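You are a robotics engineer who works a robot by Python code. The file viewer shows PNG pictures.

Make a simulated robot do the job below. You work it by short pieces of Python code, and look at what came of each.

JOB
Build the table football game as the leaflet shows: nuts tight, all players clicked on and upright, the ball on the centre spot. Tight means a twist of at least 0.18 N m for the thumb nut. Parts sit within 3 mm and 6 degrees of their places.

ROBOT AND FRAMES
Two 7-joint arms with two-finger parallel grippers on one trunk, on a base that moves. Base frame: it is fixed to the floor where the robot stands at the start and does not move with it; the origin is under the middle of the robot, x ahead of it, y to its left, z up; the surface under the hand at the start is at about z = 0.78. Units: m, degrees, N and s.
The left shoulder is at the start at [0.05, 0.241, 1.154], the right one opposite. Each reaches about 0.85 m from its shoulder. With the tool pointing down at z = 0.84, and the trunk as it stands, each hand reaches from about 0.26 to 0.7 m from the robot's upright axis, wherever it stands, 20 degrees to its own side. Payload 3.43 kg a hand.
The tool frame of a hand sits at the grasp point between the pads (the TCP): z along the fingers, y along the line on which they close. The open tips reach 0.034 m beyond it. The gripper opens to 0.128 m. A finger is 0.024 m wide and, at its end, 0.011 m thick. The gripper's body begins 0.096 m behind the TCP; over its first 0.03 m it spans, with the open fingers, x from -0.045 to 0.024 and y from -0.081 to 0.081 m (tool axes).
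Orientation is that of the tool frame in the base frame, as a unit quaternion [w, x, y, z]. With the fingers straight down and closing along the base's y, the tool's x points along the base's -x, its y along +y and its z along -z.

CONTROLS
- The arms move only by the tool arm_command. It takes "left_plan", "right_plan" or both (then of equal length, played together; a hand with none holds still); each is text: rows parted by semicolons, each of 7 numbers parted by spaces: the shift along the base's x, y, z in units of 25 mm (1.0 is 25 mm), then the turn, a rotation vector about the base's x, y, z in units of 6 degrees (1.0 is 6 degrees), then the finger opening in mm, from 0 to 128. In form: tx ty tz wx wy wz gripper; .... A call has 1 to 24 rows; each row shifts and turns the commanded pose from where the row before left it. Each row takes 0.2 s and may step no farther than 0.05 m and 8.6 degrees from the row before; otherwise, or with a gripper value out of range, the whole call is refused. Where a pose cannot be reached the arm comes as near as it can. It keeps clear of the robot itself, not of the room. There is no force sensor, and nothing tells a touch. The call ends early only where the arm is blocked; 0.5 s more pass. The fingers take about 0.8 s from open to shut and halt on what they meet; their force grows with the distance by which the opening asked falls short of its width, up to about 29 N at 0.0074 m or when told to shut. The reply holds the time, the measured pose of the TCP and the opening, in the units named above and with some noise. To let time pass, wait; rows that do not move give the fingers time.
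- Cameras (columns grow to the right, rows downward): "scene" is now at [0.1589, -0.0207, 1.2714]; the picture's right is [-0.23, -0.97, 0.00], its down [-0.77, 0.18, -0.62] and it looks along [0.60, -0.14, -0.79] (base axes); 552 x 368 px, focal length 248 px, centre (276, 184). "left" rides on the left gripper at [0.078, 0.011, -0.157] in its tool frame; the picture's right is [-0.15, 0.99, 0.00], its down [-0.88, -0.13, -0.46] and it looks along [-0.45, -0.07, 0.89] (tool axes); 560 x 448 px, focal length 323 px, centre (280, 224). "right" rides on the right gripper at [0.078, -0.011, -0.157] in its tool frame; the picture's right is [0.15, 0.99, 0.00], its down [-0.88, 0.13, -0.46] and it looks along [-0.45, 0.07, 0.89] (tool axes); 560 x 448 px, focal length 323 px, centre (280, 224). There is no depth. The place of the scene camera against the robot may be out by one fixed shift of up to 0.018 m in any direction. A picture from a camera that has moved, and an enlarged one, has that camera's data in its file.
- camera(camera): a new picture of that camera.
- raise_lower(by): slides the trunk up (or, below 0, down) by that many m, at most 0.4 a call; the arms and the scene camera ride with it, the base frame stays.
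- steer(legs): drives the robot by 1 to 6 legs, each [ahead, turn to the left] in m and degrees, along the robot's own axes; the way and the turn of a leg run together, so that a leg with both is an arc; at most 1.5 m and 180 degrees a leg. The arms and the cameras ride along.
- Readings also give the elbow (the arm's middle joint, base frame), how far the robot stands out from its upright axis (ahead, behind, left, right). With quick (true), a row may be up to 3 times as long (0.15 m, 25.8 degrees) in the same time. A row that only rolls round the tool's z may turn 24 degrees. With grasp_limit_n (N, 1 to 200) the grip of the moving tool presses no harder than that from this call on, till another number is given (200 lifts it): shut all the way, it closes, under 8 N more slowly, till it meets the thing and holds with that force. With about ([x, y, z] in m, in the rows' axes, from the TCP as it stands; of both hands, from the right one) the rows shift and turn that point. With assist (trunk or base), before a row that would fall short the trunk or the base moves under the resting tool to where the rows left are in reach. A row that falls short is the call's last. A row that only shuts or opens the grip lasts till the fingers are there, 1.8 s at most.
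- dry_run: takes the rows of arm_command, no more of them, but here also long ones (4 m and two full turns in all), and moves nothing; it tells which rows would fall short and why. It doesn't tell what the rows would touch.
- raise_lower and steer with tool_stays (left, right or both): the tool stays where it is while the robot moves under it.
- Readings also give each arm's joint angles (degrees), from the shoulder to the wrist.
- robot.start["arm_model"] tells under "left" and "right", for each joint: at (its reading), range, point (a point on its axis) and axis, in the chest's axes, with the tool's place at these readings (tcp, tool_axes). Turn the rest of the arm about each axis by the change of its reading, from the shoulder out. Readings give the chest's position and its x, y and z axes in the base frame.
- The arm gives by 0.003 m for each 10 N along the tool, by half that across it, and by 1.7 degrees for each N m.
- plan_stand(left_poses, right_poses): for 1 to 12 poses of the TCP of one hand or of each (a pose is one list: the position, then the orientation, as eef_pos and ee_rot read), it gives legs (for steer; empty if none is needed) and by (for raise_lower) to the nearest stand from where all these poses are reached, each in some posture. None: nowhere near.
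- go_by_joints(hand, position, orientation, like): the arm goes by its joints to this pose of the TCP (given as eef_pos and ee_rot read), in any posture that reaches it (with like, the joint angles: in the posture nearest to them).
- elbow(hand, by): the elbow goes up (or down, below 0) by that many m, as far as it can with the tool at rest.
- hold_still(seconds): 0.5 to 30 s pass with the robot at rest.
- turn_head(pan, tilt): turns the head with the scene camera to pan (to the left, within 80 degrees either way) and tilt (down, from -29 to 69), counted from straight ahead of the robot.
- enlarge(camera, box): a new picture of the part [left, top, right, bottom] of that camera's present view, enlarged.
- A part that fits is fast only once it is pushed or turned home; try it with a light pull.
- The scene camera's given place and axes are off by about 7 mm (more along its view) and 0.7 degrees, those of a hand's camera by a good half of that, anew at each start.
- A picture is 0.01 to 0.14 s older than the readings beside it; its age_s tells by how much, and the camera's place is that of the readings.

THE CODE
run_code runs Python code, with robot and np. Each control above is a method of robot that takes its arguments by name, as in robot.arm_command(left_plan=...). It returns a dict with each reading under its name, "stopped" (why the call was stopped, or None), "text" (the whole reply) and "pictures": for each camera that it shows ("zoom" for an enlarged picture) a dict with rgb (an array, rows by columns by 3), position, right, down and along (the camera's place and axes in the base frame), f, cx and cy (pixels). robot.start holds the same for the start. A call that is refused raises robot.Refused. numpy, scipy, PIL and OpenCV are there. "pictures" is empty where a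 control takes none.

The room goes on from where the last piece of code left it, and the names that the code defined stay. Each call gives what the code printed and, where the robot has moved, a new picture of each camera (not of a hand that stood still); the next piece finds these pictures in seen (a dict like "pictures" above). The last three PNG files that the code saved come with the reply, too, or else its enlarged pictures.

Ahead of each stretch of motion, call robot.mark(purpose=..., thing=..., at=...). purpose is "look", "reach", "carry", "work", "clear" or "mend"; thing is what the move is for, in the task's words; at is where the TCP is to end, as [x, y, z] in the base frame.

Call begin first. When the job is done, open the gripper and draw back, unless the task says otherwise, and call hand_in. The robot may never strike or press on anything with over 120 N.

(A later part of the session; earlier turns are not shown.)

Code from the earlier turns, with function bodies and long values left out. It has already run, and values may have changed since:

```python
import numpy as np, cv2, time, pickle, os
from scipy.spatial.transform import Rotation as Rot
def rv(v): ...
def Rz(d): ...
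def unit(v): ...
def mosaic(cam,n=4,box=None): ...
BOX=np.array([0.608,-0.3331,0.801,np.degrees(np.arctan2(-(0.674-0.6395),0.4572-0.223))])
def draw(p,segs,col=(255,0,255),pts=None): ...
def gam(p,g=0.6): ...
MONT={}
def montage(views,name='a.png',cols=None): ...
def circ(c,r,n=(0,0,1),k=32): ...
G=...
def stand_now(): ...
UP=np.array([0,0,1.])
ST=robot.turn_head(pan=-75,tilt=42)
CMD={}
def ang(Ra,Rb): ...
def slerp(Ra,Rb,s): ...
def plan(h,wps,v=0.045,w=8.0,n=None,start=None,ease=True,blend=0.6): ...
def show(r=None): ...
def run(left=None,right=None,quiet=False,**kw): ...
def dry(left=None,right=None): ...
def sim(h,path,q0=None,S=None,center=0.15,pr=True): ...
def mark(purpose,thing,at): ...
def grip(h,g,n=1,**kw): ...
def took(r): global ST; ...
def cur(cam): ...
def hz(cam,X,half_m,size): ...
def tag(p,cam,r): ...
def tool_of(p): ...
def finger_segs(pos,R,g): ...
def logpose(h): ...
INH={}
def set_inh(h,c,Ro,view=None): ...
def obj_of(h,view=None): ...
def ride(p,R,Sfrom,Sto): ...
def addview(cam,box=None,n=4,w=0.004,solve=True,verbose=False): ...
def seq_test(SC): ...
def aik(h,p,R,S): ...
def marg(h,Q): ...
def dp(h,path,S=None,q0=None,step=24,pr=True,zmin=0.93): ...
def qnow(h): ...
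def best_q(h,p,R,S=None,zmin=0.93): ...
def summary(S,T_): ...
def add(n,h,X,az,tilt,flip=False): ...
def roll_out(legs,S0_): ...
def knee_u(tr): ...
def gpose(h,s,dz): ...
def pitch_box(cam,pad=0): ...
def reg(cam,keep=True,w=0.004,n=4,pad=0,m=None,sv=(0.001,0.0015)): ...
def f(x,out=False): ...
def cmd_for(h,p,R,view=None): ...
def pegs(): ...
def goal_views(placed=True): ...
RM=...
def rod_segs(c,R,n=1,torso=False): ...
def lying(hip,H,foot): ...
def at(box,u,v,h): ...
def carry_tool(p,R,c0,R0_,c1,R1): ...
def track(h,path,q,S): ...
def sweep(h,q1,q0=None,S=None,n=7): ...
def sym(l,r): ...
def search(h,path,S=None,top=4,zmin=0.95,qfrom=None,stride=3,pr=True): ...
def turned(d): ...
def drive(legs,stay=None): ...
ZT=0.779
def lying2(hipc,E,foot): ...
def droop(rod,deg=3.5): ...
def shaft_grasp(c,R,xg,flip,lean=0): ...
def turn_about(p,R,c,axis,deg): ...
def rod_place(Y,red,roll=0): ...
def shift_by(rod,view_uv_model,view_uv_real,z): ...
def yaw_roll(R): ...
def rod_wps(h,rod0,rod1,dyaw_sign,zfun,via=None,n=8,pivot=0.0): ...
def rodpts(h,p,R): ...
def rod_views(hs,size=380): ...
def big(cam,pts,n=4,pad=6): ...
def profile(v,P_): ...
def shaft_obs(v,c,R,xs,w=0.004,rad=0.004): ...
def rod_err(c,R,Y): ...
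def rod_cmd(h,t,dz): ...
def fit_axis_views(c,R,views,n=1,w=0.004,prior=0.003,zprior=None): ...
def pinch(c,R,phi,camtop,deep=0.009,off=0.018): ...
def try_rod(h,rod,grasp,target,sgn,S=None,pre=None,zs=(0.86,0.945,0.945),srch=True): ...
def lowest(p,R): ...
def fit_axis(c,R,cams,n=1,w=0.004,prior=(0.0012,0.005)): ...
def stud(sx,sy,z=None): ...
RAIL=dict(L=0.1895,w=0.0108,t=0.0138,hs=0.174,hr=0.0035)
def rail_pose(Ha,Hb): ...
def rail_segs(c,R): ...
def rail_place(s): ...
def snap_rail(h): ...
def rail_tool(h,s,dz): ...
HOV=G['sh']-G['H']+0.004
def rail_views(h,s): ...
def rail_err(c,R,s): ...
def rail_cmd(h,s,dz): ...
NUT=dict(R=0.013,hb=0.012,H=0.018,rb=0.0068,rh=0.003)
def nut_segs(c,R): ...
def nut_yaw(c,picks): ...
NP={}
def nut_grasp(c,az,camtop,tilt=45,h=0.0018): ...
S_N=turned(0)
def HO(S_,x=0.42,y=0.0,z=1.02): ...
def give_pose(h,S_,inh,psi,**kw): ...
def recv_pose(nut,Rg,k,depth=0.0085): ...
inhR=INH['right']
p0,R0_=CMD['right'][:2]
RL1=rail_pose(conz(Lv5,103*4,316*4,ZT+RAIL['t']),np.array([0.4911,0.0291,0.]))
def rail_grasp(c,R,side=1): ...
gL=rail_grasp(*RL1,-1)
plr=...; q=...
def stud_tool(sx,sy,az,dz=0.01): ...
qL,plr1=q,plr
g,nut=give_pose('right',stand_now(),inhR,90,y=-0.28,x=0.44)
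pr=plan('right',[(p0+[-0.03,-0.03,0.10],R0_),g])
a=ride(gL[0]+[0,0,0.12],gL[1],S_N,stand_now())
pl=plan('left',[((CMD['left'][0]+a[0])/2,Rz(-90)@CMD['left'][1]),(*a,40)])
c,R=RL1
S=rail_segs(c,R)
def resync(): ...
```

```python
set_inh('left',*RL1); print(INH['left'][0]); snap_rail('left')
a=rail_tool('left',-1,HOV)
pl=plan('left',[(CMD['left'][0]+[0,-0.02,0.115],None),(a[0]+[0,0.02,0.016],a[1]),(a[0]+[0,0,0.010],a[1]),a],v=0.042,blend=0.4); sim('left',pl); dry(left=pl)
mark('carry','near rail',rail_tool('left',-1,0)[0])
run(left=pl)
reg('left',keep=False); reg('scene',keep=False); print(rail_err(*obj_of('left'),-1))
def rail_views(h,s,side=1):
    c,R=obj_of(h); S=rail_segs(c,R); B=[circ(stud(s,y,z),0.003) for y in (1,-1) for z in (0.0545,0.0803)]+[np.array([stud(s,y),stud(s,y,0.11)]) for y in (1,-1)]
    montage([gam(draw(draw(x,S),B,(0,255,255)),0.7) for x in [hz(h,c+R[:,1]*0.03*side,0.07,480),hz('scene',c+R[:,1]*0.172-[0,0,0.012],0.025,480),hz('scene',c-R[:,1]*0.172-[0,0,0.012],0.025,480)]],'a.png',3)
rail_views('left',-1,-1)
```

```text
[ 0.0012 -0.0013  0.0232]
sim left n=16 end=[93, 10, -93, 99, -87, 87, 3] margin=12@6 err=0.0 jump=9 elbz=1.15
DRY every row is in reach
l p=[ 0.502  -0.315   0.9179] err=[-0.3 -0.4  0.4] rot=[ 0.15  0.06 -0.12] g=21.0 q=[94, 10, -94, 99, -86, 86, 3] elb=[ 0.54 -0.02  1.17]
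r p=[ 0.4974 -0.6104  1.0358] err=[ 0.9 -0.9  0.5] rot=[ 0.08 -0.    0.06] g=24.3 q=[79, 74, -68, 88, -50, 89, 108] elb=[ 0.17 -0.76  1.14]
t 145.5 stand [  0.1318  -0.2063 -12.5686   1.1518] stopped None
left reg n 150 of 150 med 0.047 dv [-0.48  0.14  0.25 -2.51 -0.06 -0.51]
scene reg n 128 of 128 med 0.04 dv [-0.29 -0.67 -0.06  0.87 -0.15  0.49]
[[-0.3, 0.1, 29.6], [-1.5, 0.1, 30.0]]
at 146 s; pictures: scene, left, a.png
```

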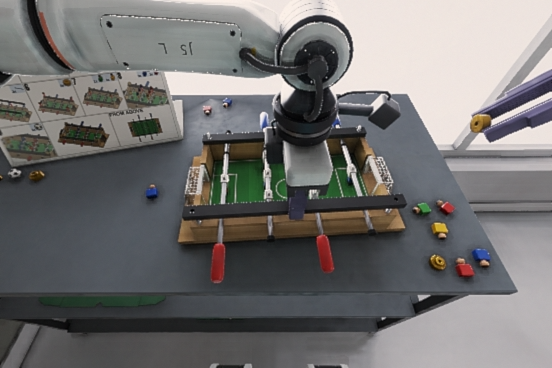

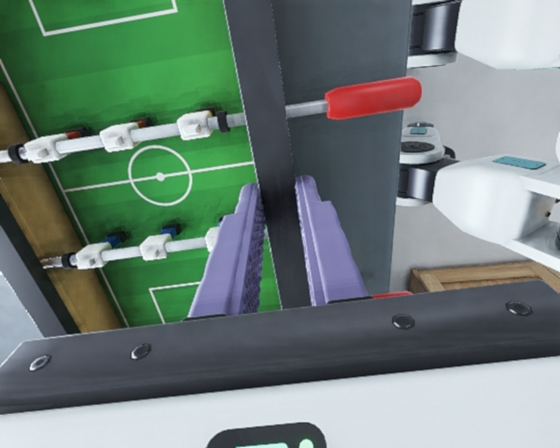

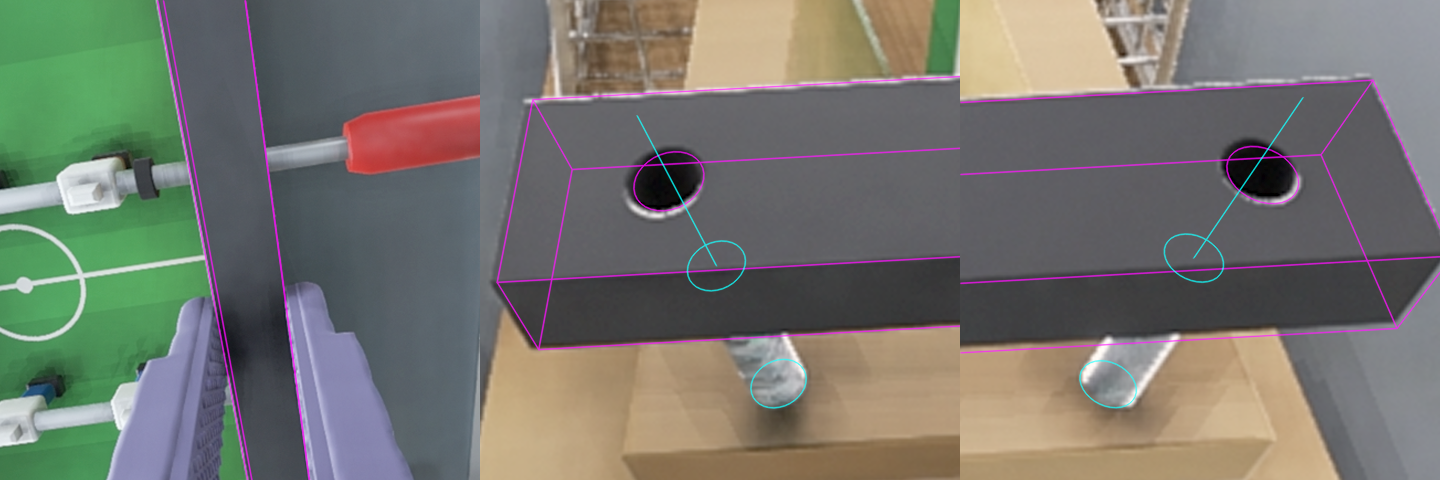

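```python
import os
import inspect,types
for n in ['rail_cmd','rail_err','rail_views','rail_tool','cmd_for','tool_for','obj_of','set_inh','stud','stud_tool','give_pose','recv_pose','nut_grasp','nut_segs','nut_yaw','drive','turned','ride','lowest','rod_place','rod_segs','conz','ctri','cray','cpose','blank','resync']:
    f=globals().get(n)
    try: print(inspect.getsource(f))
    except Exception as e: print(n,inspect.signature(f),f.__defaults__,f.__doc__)
print(HOV,G,RAIL,NUT,RM,HO); show()
```

```text
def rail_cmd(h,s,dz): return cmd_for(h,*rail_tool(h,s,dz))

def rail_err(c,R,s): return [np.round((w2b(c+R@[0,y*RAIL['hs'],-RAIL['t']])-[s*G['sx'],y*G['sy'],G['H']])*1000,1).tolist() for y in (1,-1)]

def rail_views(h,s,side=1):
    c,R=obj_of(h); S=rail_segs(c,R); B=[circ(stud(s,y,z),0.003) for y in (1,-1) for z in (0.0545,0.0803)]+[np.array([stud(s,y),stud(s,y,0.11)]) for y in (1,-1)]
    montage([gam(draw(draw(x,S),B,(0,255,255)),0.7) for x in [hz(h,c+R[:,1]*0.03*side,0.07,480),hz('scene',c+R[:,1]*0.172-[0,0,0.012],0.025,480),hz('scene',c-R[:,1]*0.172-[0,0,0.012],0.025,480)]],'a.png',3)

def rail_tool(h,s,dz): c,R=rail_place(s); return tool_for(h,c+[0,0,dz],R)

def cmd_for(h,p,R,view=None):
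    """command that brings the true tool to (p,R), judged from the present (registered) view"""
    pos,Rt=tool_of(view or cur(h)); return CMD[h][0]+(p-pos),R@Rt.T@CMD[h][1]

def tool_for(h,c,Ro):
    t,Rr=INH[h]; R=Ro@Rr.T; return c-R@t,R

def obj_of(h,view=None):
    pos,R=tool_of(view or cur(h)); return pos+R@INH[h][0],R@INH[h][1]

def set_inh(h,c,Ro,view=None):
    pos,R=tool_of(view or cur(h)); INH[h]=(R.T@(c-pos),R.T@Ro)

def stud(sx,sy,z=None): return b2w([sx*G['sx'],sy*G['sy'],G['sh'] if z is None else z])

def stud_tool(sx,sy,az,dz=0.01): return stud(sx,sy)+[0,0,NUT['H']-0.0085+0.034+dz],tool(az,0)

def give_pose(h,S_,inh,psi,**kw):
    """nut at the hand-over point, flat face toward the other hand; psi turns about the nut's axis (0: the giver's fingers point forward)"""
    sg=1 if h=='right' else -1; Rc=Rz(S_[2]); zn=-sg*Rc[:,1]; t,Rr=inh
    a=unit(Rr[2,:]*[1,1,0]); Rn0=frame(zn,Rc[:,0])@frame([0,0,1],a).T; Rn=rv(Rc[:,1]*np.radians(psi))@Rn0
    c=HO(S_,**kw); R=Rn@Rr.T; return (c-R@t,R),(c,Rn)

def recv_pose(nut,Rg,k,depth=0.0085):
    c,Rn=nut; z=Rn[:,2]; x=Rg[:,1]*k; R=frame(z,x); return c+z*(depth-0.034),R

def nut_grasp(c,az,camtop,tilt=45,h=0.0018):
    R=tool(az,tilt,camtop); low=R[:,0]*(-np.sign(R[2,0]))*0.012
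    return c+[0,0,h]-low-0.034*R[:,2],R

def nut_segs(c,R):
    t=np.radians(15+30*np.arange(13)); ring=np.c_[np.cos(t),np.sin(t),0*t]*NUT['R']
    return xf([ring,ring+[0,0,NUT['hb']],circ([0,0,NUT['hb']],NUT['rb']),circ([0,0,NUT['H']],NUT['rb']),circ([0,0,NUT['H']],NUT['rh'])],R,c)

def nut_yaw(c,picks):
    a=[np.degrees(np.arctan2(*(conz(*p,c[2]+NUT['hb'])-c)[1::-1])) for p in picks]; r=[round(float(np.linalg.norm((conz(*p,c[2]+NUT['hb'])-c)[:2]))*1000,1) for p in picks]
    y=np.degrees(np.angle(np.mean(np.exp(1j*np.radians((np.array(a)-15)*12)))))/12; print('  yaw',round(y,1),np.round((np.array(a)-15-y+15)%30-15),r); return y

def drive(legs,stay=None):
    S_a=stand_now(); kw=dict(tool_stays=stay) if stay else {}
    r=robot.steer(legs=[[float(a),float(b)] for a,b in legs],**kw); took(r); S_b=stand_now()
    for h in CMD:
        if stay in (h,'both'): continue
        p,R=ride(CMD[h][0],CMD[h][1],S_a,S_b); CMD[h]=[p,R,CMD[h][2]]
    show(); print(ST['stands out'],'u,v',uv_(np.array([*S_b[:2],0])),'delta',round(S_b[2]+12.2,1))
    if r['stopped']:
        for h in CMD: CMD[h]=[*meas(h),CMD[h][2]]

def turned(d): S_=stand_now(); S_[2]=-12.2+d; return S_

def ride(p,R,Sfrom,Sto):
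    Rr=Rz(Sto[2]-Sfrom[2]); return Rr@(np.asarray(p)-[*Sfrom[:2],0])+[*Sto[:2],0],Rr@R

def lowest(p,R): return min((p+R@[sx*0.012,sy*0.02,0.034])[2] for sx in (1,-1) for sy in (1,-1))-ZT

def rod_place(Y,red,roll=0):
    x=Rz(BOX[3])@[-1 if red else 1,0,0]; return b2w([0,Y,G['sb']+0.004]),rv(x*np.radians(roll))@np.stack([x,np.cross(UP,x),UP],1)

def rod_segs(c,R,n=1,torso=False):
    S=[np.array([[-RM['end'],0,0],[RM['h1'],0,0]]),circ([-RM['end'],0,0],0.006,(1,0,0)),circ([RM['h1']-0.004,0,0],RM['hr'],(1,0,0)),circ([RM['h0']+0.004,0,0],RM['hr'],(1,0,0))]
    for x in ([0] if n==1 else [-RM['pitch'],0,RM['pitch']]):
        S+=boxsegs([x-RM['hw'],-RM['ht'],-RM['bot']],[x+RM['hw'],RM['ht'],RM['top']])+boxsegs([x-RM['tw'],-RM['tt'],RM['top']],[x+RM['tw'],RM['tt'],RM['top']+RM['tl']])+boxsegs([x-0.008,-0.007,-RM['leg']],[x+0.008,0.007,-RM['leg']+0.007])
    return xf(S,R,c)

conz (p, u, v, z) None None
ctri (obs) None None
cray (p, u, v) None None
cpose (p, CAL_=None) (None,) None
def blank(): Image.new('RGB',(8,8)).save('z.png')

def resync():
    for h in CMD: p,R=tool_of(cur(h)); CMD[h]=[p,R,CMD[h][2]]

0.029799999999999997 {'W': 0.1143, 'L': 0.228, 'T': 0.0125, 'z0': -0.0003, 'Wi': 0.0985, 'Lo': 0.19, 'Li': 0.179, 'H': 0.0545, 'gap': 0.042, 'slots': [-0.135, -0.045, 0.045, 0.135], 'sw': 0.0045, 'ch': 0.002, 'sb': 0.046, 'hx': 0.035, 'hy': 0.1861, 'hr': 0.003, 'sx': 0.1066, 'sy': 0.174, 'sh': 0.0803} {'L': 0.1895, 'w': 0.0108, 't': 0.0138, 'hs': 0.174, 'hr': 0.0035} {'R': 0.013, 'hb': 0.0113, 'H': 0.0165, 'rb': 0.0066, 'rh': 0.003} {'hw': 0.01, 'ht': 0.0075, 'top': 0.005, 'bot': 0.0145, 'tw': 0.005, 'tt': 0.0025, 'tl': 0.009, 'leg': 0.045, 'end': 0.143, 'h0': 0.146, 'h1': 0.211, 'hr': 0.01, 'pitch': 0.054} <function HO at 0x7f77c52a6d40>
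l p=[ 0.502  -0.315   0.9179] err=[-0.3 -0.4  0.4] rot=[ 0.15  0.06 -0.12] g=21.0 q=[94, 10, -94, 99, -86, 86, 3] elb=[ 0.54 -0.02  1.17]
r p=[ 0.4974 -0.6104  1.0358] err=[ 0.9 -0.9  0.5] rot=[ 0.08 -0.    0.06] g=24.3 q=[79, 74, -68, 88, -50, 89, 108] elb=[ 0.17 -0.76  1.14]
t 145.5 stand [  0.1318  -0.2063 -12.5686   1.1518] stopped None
at 146 s; pictures: none, as the robot has not moved
```

```python
print(cur('left').get('dv'))
if 'dv' not in cur('left'): reg('left',keep=False)
print(rail_err(*obj_of('left'),-1))
a=rail_cmd('left',-1,HOV-0.004)
print(np.round((a[0]-CMD['left'][0])*1000,2),np.round(np.degrees(Rot.from_matrix(a[1]@CMD['left'][1].T).as_rotvec()),2))
pa=a[0]+Rz(BOX[3])@np.array([0.0,-0.0002,0]); Ra=slerp(CMD['left'][1],a[1],0.8)
mark('carry','near rail',pa-[0,0,0.0265])
run(left=[(pa+[0,0,0.002],Ra,CMD['left'][2]),(pa,Ra,CMD['left'][2]),(pa-[0,0,0.0025],Ra,CMD['left'][2]),(pa-[0,0,0.005],Ra,CMD['left'][2])])
reg('left',keep=False); print(rail_err(*obj_of('left'),-1)); rail_views('left',-1,-1)
```

```text
[-0.0005  0.0001  0.0003 -0.0025 -0.0001 -0.0005]
[[-0.3, 0.1, 29.6], [-1.5, 0.1, 30.0]]
[ 0.83 -0.27 -4.01] [ 0.06 -0.06  0.2 ]
l p=[ 0.5019 -0.3148  0.9078] err=[-1.2  0.3 -0.7] rot=[-0.05  0.12 -0.28] g=21.0 q=[94, 10, -95, 99, -87, 85, 2] elb=[ 0.54 -0.02  1.17]
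r p=[ 0.4972 -0.6105  1.0357] err=[ 0.7 -1.   0.4] rot=[ 0.08 -0.    0.06] g=24.3 q=[79, 74, -68, 88, -50, 89, 108] elb=[ 0.17 -0.76  1.14]
t 146.8 stand [  0.1318  -0.2063 -12.5742   1.1517] stopped None
left reg n 144 of 144 med 0.052 dv [ 0.13  0.7   1.5  -1.06 -0.7  -1.38]
[[0.6, -0.0, 21.3], [-0.6, -0.0, 22.2]]
at 147 s; pictures: scene, left, a.png
```

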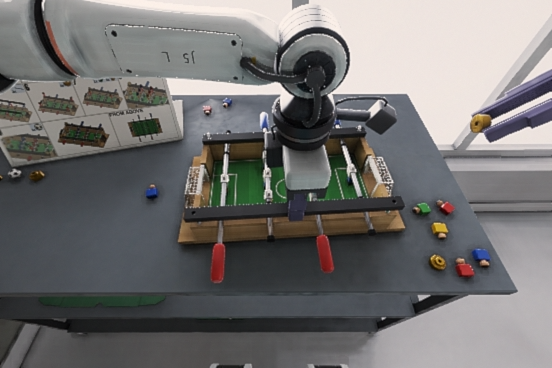

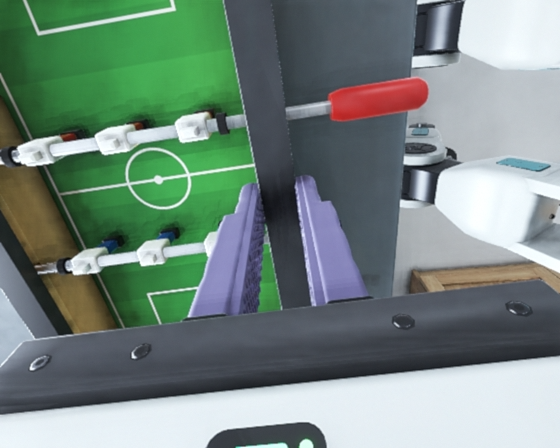

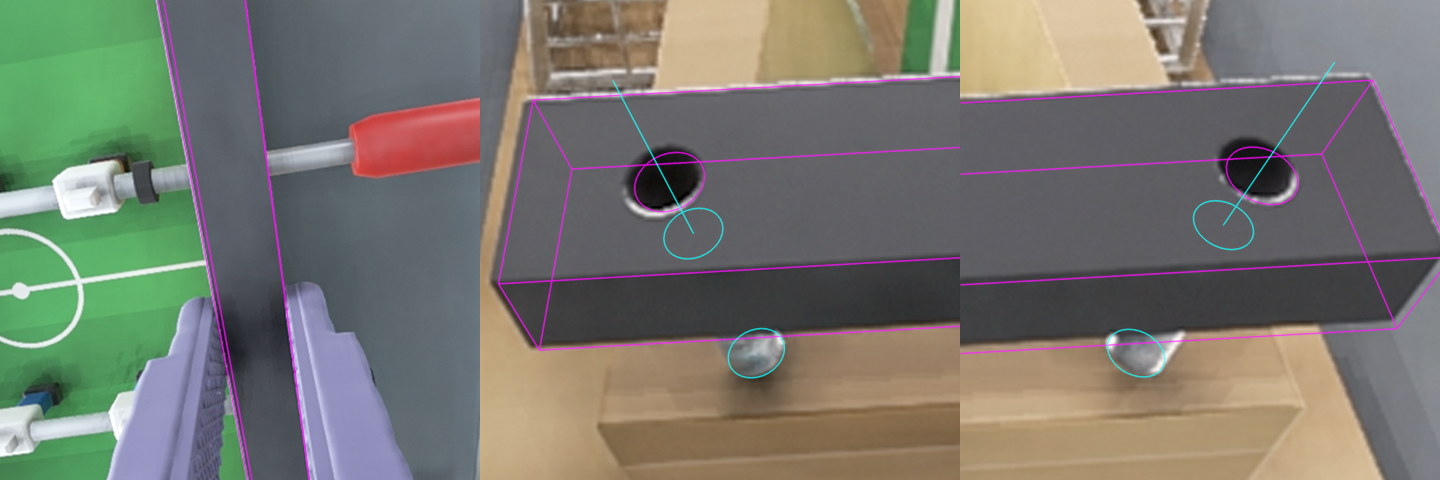

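```python
p,R,g=CMD['left']
run(left=plan('left',[(p-[0,0,0.0215],R,g)],n=4))
reg('left',keep=False); print(rail_err(*obj_of('left'),-1)); rail_views('left',-1,-1)
```

```text
l p=[ 0.5026 -0.3161  0.8873] err=[-0.5 -1.   0.3] rot=[ 0.03  0.2  -0.28] g=21.0 q=[92, 9, -97, 98, -89, 83, 2] elb=[ 0.55 -0.02  1.16]
r p=[ 0.4972 -0.6105  1.0358] err=[ 0.7 -1.   0.5] rot=[ 0.08 -0.    0.06] g=24.3 q=[79, 74, -68, 88, -50, 89, 108] elb=[ 0.17 -0.76  1.14]
t 148.1 stand [  0.1316  -0.2063 -12.5742   1.1518] stopped None
left reg n 127 of 127 med 0.063 dv [ 0.03  1.23  0.65 -2.09  0.35 -0.67]
[[0.8, -0.0, 0.1], [0.1, -0.0, 0.8]]
at 148 s; pictures: scene, left, a.png
```

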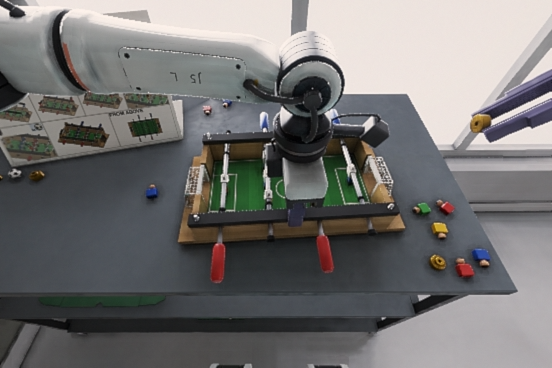

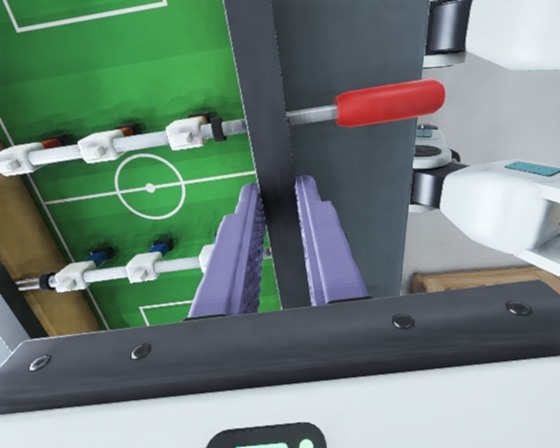

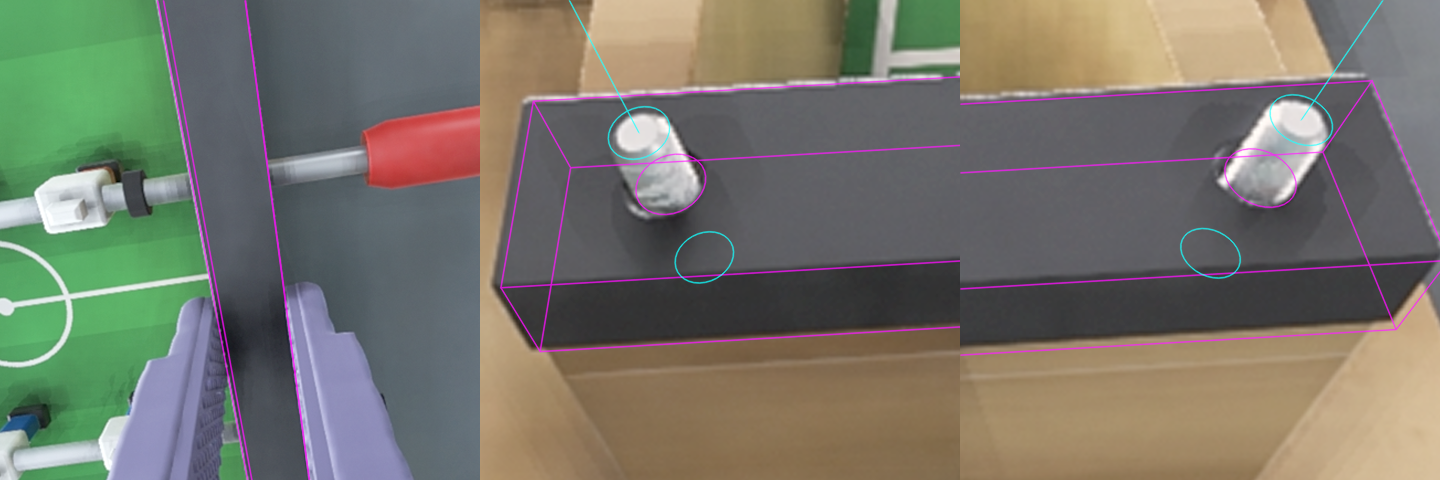

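```python
S=stand_now()
g2,nut=give_pose('right',S,inhR,90,x=0.44); r=recv_pose(nut,g2[1],-1)
print('give',np.round(g2[0],4),np.round(g2[1],2).T,ang(g2[1],CMD['right'][1]),'\nnut',np.round(nut[0],4),np.round(nut[1],2).T,'\nrecv',np.round(r[0],4),np.round(r[1],2).T)
print(INH['right'])
p,R,g=CMD['left']
pre=r[0]-r[1][:,2]*0.03
LP=plan('left',[(p+[0,0,0.05],R,40),(r[0]-r[1][:,2]*0.10,r[1],44),(pre,r[1],44)],start=[p,R,36])
q=sim('left',LP,center=0)
for x in LP: print(np.round(x[0],3),np.round(x[1][:,2],2),round(lowest(x[0],x[1])+ZT,3))
RP=plan('right',[(g2[0],g2[1],None)],n=len(LP)); sim('right',RP,center=0)
dry(left=LP,right=RP)
```

```text
give [ 0.5538 -0.3361  1.0354] [[-0.15 -0.69 -0.71]
 [-0.98  0.21 -0.  ]
 [ 0.15  0.69 -0.7 ]] 0.3144396109598744 
nut [ 0.561  -0.3021  1.02  ] [[ 0.01 -0.   -1.  ]
 [ 0.98 -0.22  0.01]
 [-0.22 -0.98  0.  ]] 
recv [ 0.5666 -0.2772  1.02  ] [[ 0.98 -0.22  0.  ]
 [-0.    0.    1.  ]
 [-0.22 -0.98  0.  ]]
(array([-0.0135,  0.0003,  0.0355]), array([[ 0.7101, -0.0002,  0.7041],
       [-0.0031, -1.    ,  0.0028],
       [ 0.7041, -0.0042, -0.7101]]))
sim left n=19 end=[53, 55, -66, 102, -19, 47, -4] margin=29@1 err=0.0 jump=6 elbz=1.04
[ 0.503 -0.315  0.912] [-0. -0. -1.] 0.878
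[ 0.506 -0.311  0.937] [-0.05 -0.03 -1.  ] 0.902
[ 0.511 -0.302  0.945] [-0.13 -0.1  -0.99] 0.908
[ 0.517 -0.293  0.95 ] [-0.21 -0.17 -0.96] 0.911
[ 0.522 -0.284  0.956] [-0.28 -0.25 -0.93] 0.916
[ 0.528 -0.276  0.961] [-0.34 -0.33 -0.88] 0.92
[ 0.534 -0.267  0.967] [-0.39 -0.41 -0.82] 0.925
[ 0.539 -0.258  0.972] [-0.43 -0.49 -0.76] 0.931
[ 0.545 -0.249  0.978] [-0.45 -0.57 -0.68] 0.937
[ 0.55  -0.24   0.983] [-0.46 -0.65 -0.6 ] 0.944
[ 0.556 -0.231  0.988] [-0.46 -0.72 -0.52] 0.951
[ 0.562 -0.222  0.994] [-0.45 -0.78 -0.43] 0.959
[ 0.567 -0.213  0.999] [-0.42 -0.84 -0.34] 0.967
[ 0.573 -0.204  1.005] [-0.39 -0.89 -0.24] 0.975
[ 0.578 -0.195  1.01 ] [-0.33 -0.93 -0.15] 0.984
[ 0.584 -0.187  1.016] [-0.27 -0.96 -0.07] 0.993
[ 0.584 -0.196  1.019] [-0.23 -0.97 -0.01] 0.999
[ 0.577 -0.231  1.02 ] [-0.22 -0.98  0.  ] 1.0
[ 0.573 -0.248  1.02 ] [-0.22 -0.98  0.  ] 1.0
sim right n=19 end=[85, 45, -74, 107, -67, 63, 148] margin=24@18 err=0.2 jump=2 elbz=1.13
DRY every row is in reach
at 148 s; pictures: scene
```

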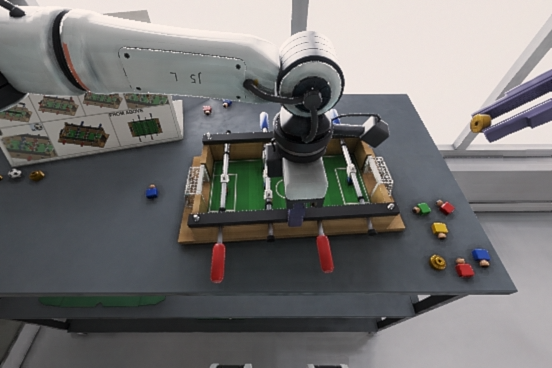

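```python
mark('clear','near rail',CMD['left'][0]+[0,0,0.05])
grip('left',36,quiet=True)
mark('reach','thumb nut',r[0])
run(left=LP,right=RP)
logpose('left'); logpose('right')
c,Rn=obj_of('right'); print(np.round((c-nut[0])*1000,1))
Sg=nut_segs(c,Rn)
vs=[hz('left',c,0.03,600),hz('scene',c,0.03,600),hz('right',c,0.03,600)]
montage([gam(draw(v,Sg),0.7) for v in vs]+[gam(v,0.7) for v in vs],'a.png',3)
```

```text
l p=[ 0.574  -0.2481  1.0203] err=[ 0.9 -0.2  0.3] rot=[ 0.01 -0.08  0.15] g=44.3 q=[52, 54, -65, 102, -20, 47, -4] elb=[0.44 0.22 1.04]
r p=[ 0.5526 -0.3387  1.035 ] err=[-1.2 -2.6 -0.4] rot=[-0.14 -0.17 -0.05] g=24.3 q=[83, 46, -73, 107, -68, 64, 148] elb=[ 0.31 -0.71  1.13]
t 153.2 stand [  0.1319  -0.2063 -12.5686   1.1545] stopped None
left tool-cmd [0.1 0.2 0.5] [ 0.01 -0.13  0.21] cam-read [-1.8  1.   0.5]
right tool-cmd [-0.5 -1.4 -0.2] [-0.12 -0.09  0.01] cam-read [1.9 2.3 0.3]
[-0.5 -1.5 -0.3]
at 153 s; pictures: scene, right, left, a.png
```

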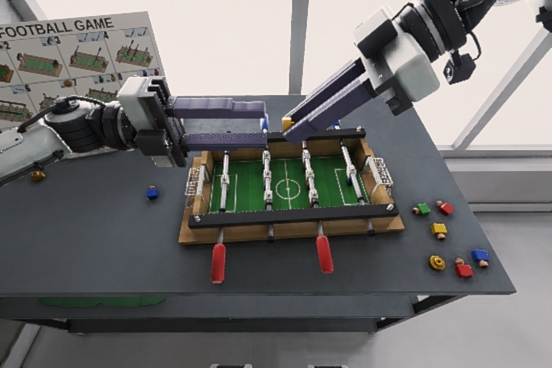

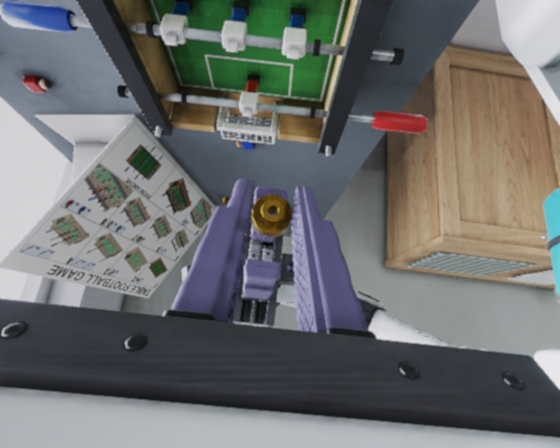

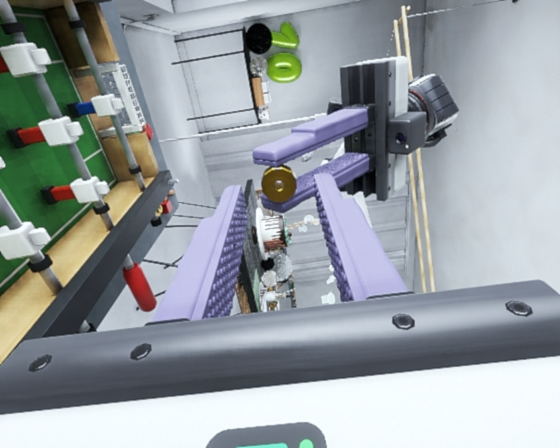

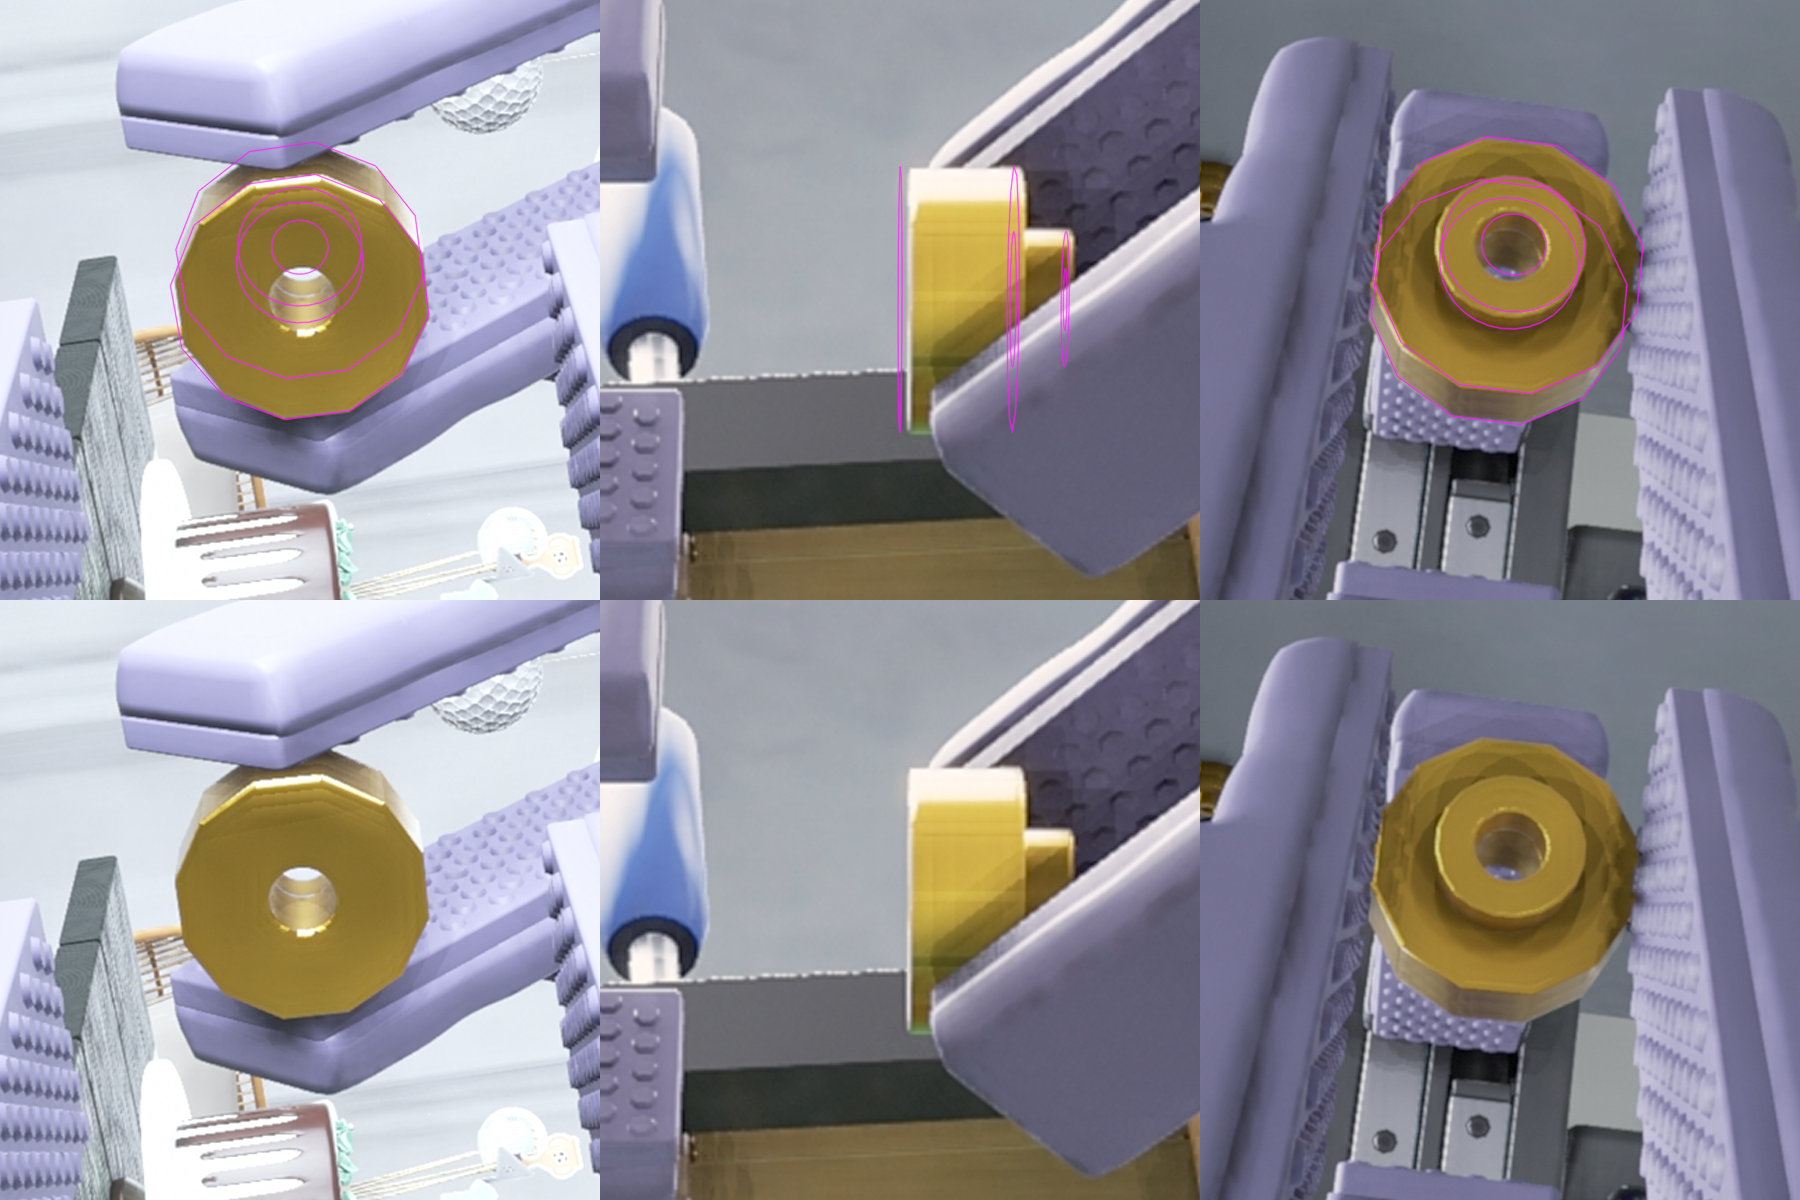

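```python
c,Rn=obj_of('right'); c=c+Rn[:,2]*0.0009
r=recv_pose((c,Rn),tool_of(cur('right'))[1],-1)
a=cmd_for('left',*r); print(np.round((a[0]-CMD['left'][0])*1000,1),ang(a[1],CMD['left'][1]))
run(left=plan('left',[(a[0],a[1],36)],n=4))
logpose('left'); logpose('right')
c,Rn=obj_of('right'); c=c+Rn[:,2]*0.0009; Sg=nut_segs(c,Rn)
pl,Rl=tool_of(cur('left')); print('nut in left',np.round(Rl.T@(c-pl)*1000,1))
Sf=finger_segs(pl,Rl,ST['left_grip_width'])
vs=[hz('left',c,0.03,600),hz('scene',c,0.03,600),hz('right',c,0.03,600)]
montage([gam(draw(draw(v,Sg),Sf,(0,255,255)),0.7) for v in vs]+[gam(v,0.7) for v in vs],'a.png',3)
```

```text
[ -7.3 -31.8  -0.8] 0.24159407427348584
l p=[ 0.5666 -0.2799  1.02  ] err=[ 0.8 -0.1  0.8] rot=[0.   0.06 0.19] g=39.9 q=[53, 50, -66, 103, -22, 42, -2] elb=[0.45 0.2  1.03]
r p=[ 0.5526 -0.339   1.035 ] err=[-1.2 -2.9 -0.4] rot=[-0.08  0.01  0.13] g=24.3 q=[83, 46, -73, 107, -68, 64, 148] elb=[ 0.31 -0.71  1.13]
t 154.7 stand [  0.1319  -0.2063 -12.5742   1.1545] stopped None
left tool-cmd [0.4 0.  0.6] [ 0.06 -0.05  0.23] cam-read [-1.   0.5  0.2]
right tool-cmd [-0.5 -1.7 -0.2] [-0.09  0.01  0.09] cam-read [1.2 2.5 0.4]
nut in left [-0.3 -0.1 25.6]
at 155 s; pictures: scene, left, a.png
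```

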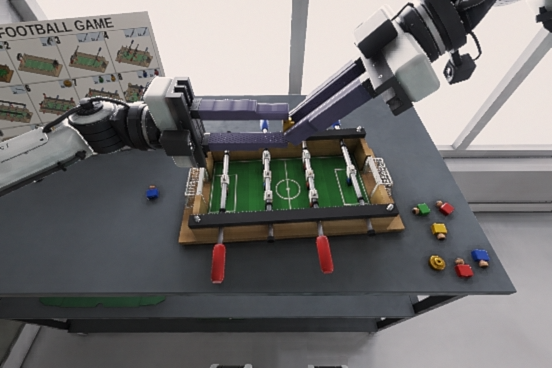

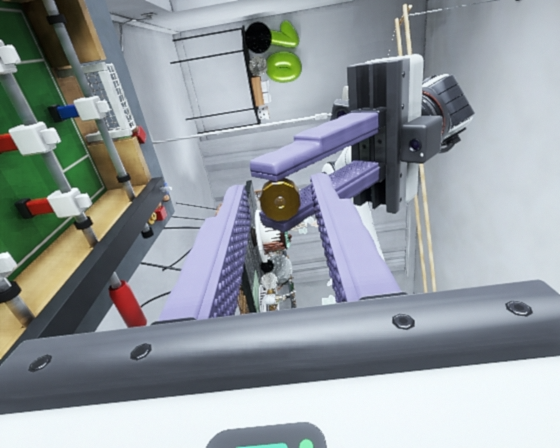

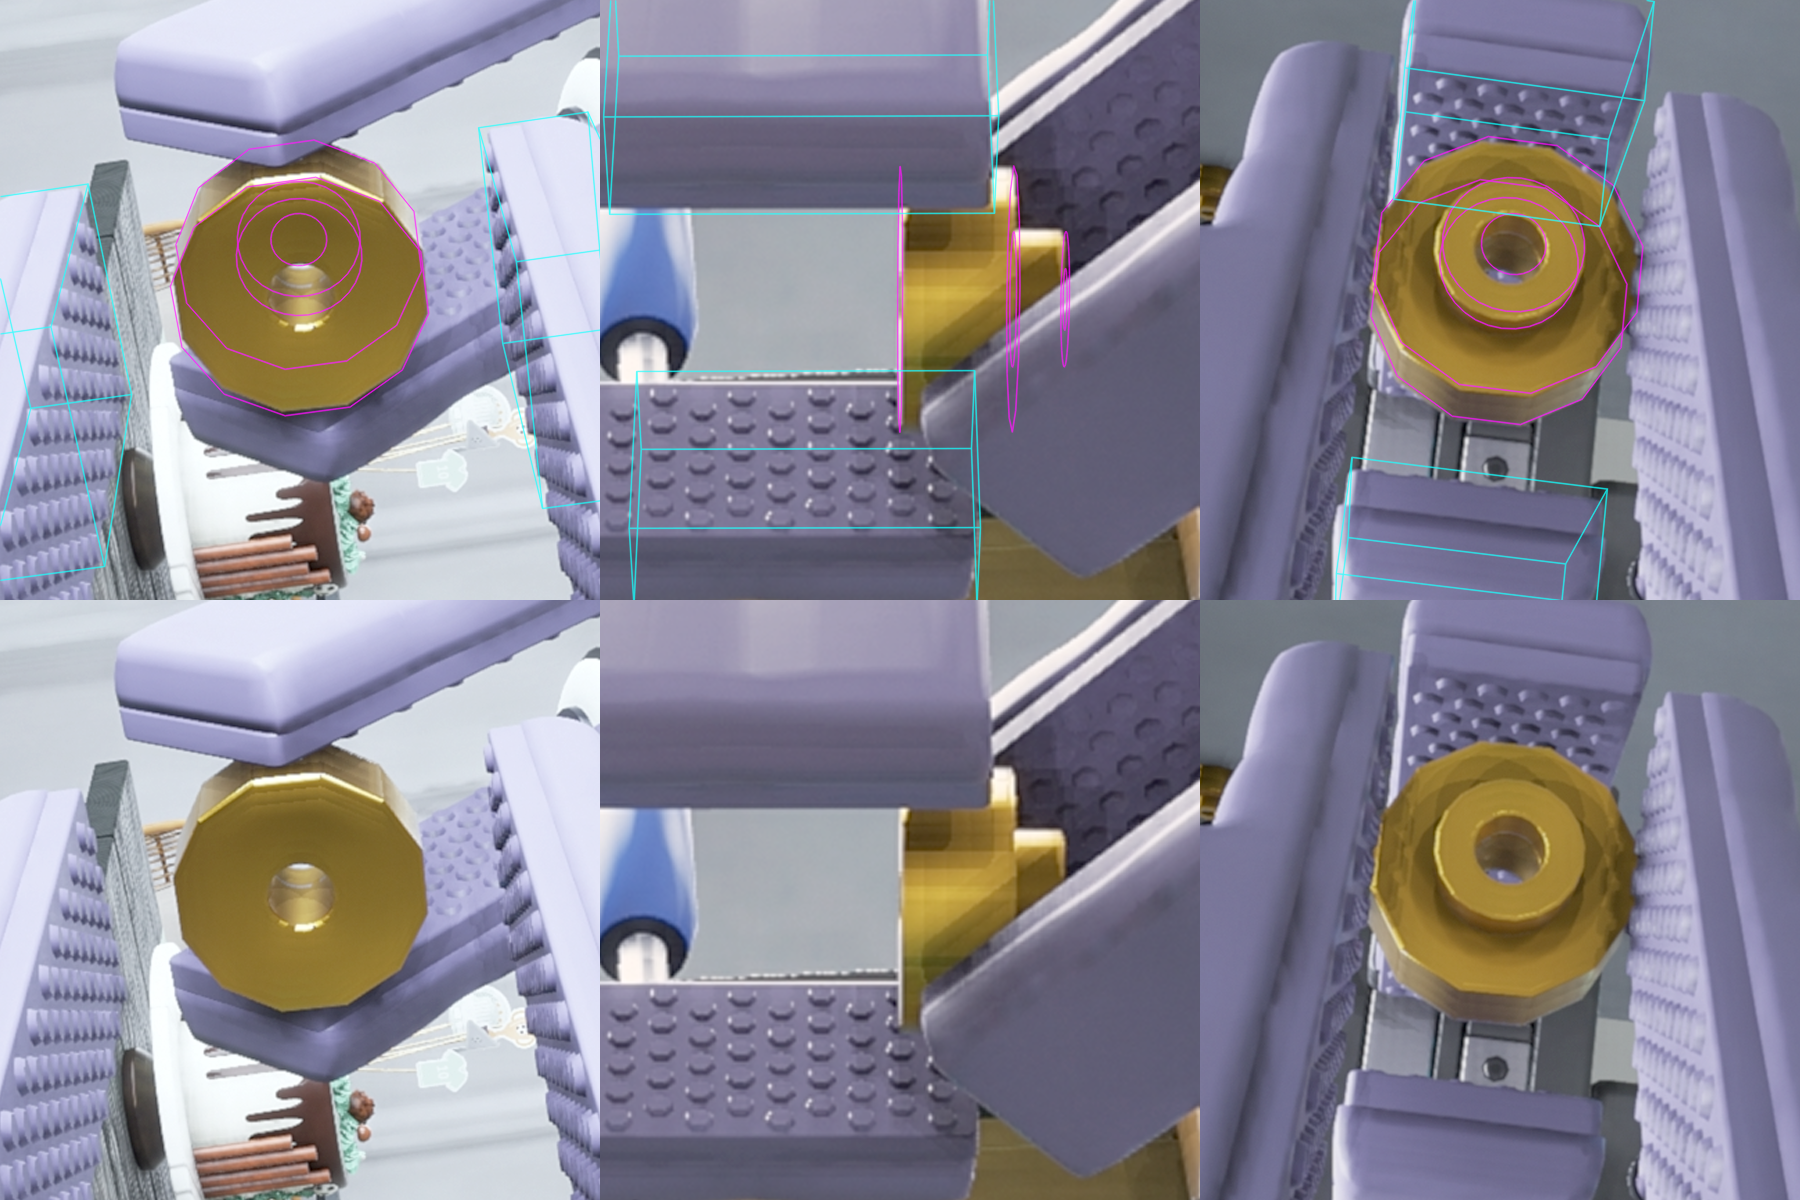

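```python
grip('left',0)
vs=[hz('left',c,0.03,600),hz('scene',c,0.03,600),hz('right',c,0.03,600)]
montage([gam(v,0.7) for v in vs],'a.png',3)
print(np.round(NP['n4'] if isinstance(NP,dict) else NP,4))
```

```text
l p=[ 0.5665 -0.2799  1.02  ] err=[ 0.7 -0.1  0.8] rot=[0.   0.06 0.19] g=24.3 q=[53, 50, -66, 102, -22, 42, -2] elb=[0.45 0.2  1.03]
r p=[ 0.5527 -0.339   1.035 ] err=[-1.1 -2.9 -0.4] rot=[-0.08  0.01  0.13] g=24.3 q=[83, 46, -73, 107, -68, 64, 148] elb=[ 0.31 -0.71  1.13]
t 155.3 stand [  0.1319  -0.2063 -12.5742   1.1545] stopped None
Traceback (most recent call last):
  File "code123", line 4, in <module>
    print(np.round(NP['n4'] if isinstance(NP,dict) else NP,4))
          ~~~~~~~~^^^^^^^^^^^^^^^^^^^^^^^^^^^^^^^^^^^^^^^^^^^
ValueError: setting an array element with a sequence. The requested array has an inhomogeneous shape after 2 dimensions. The detected shape was (2, 3) + inhomogeneous part.
at 155 s; pictures: scene, left, a.png
```

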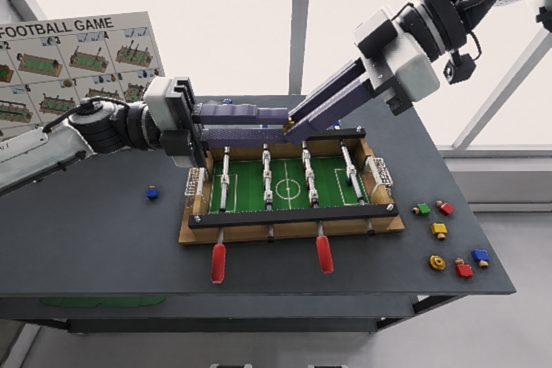

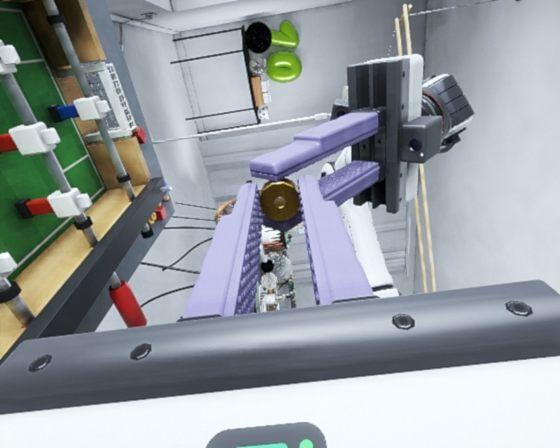

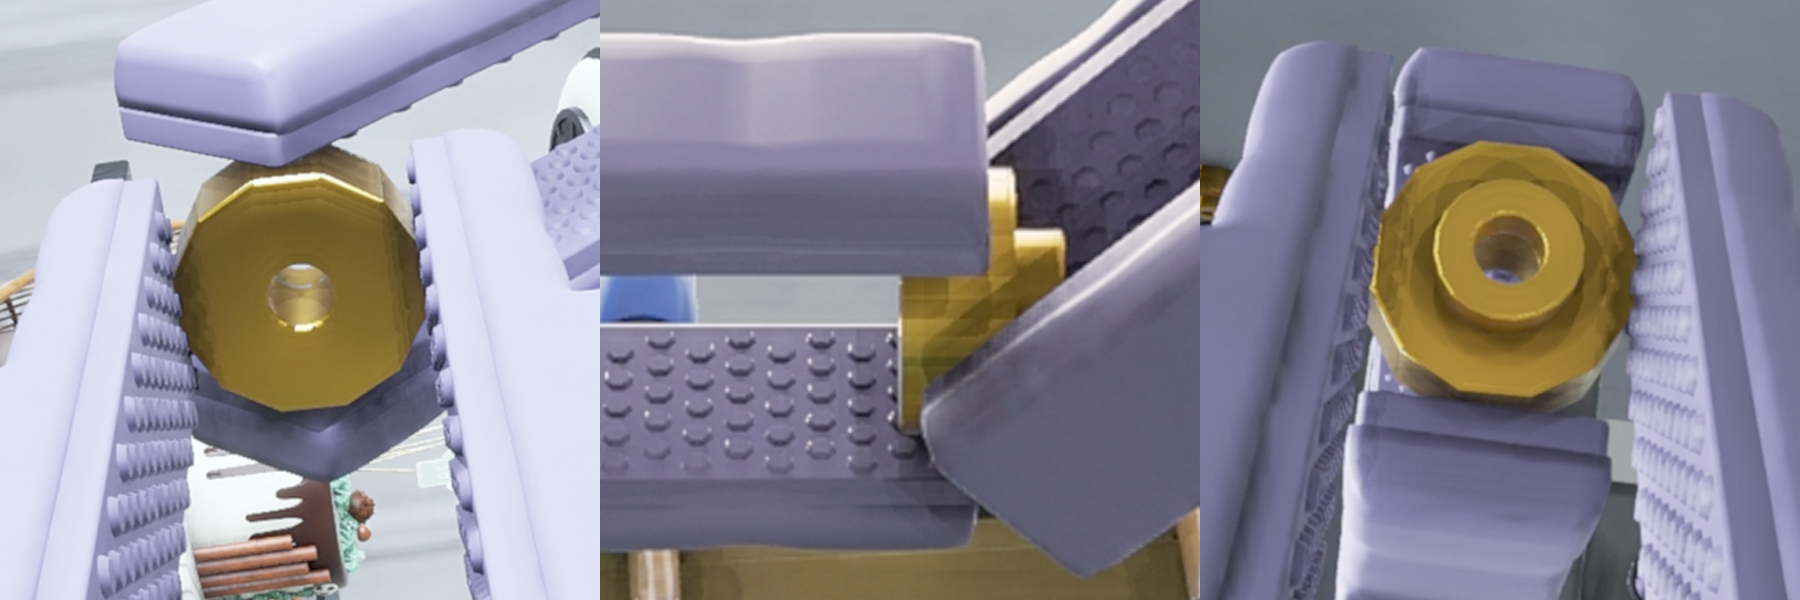

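```python
X=np.array([0.86,-0.05,0.93])
montage([hz('scene',X,0.25,800),hz('right',X,0.25,800)],'a.png',2); MA=MONT['a']; print(NP['n4'])
```

```text
(array([ 0.3832, -0.5663,  0.779 ]), array([[ 0.9929, -0.1192,  0.    ],
       [ 0.1192,  0.9929,  0.    ],
       [ 0.    ,  0.    ,  1.    ]]))
at 155 s; pictures: a.png
```

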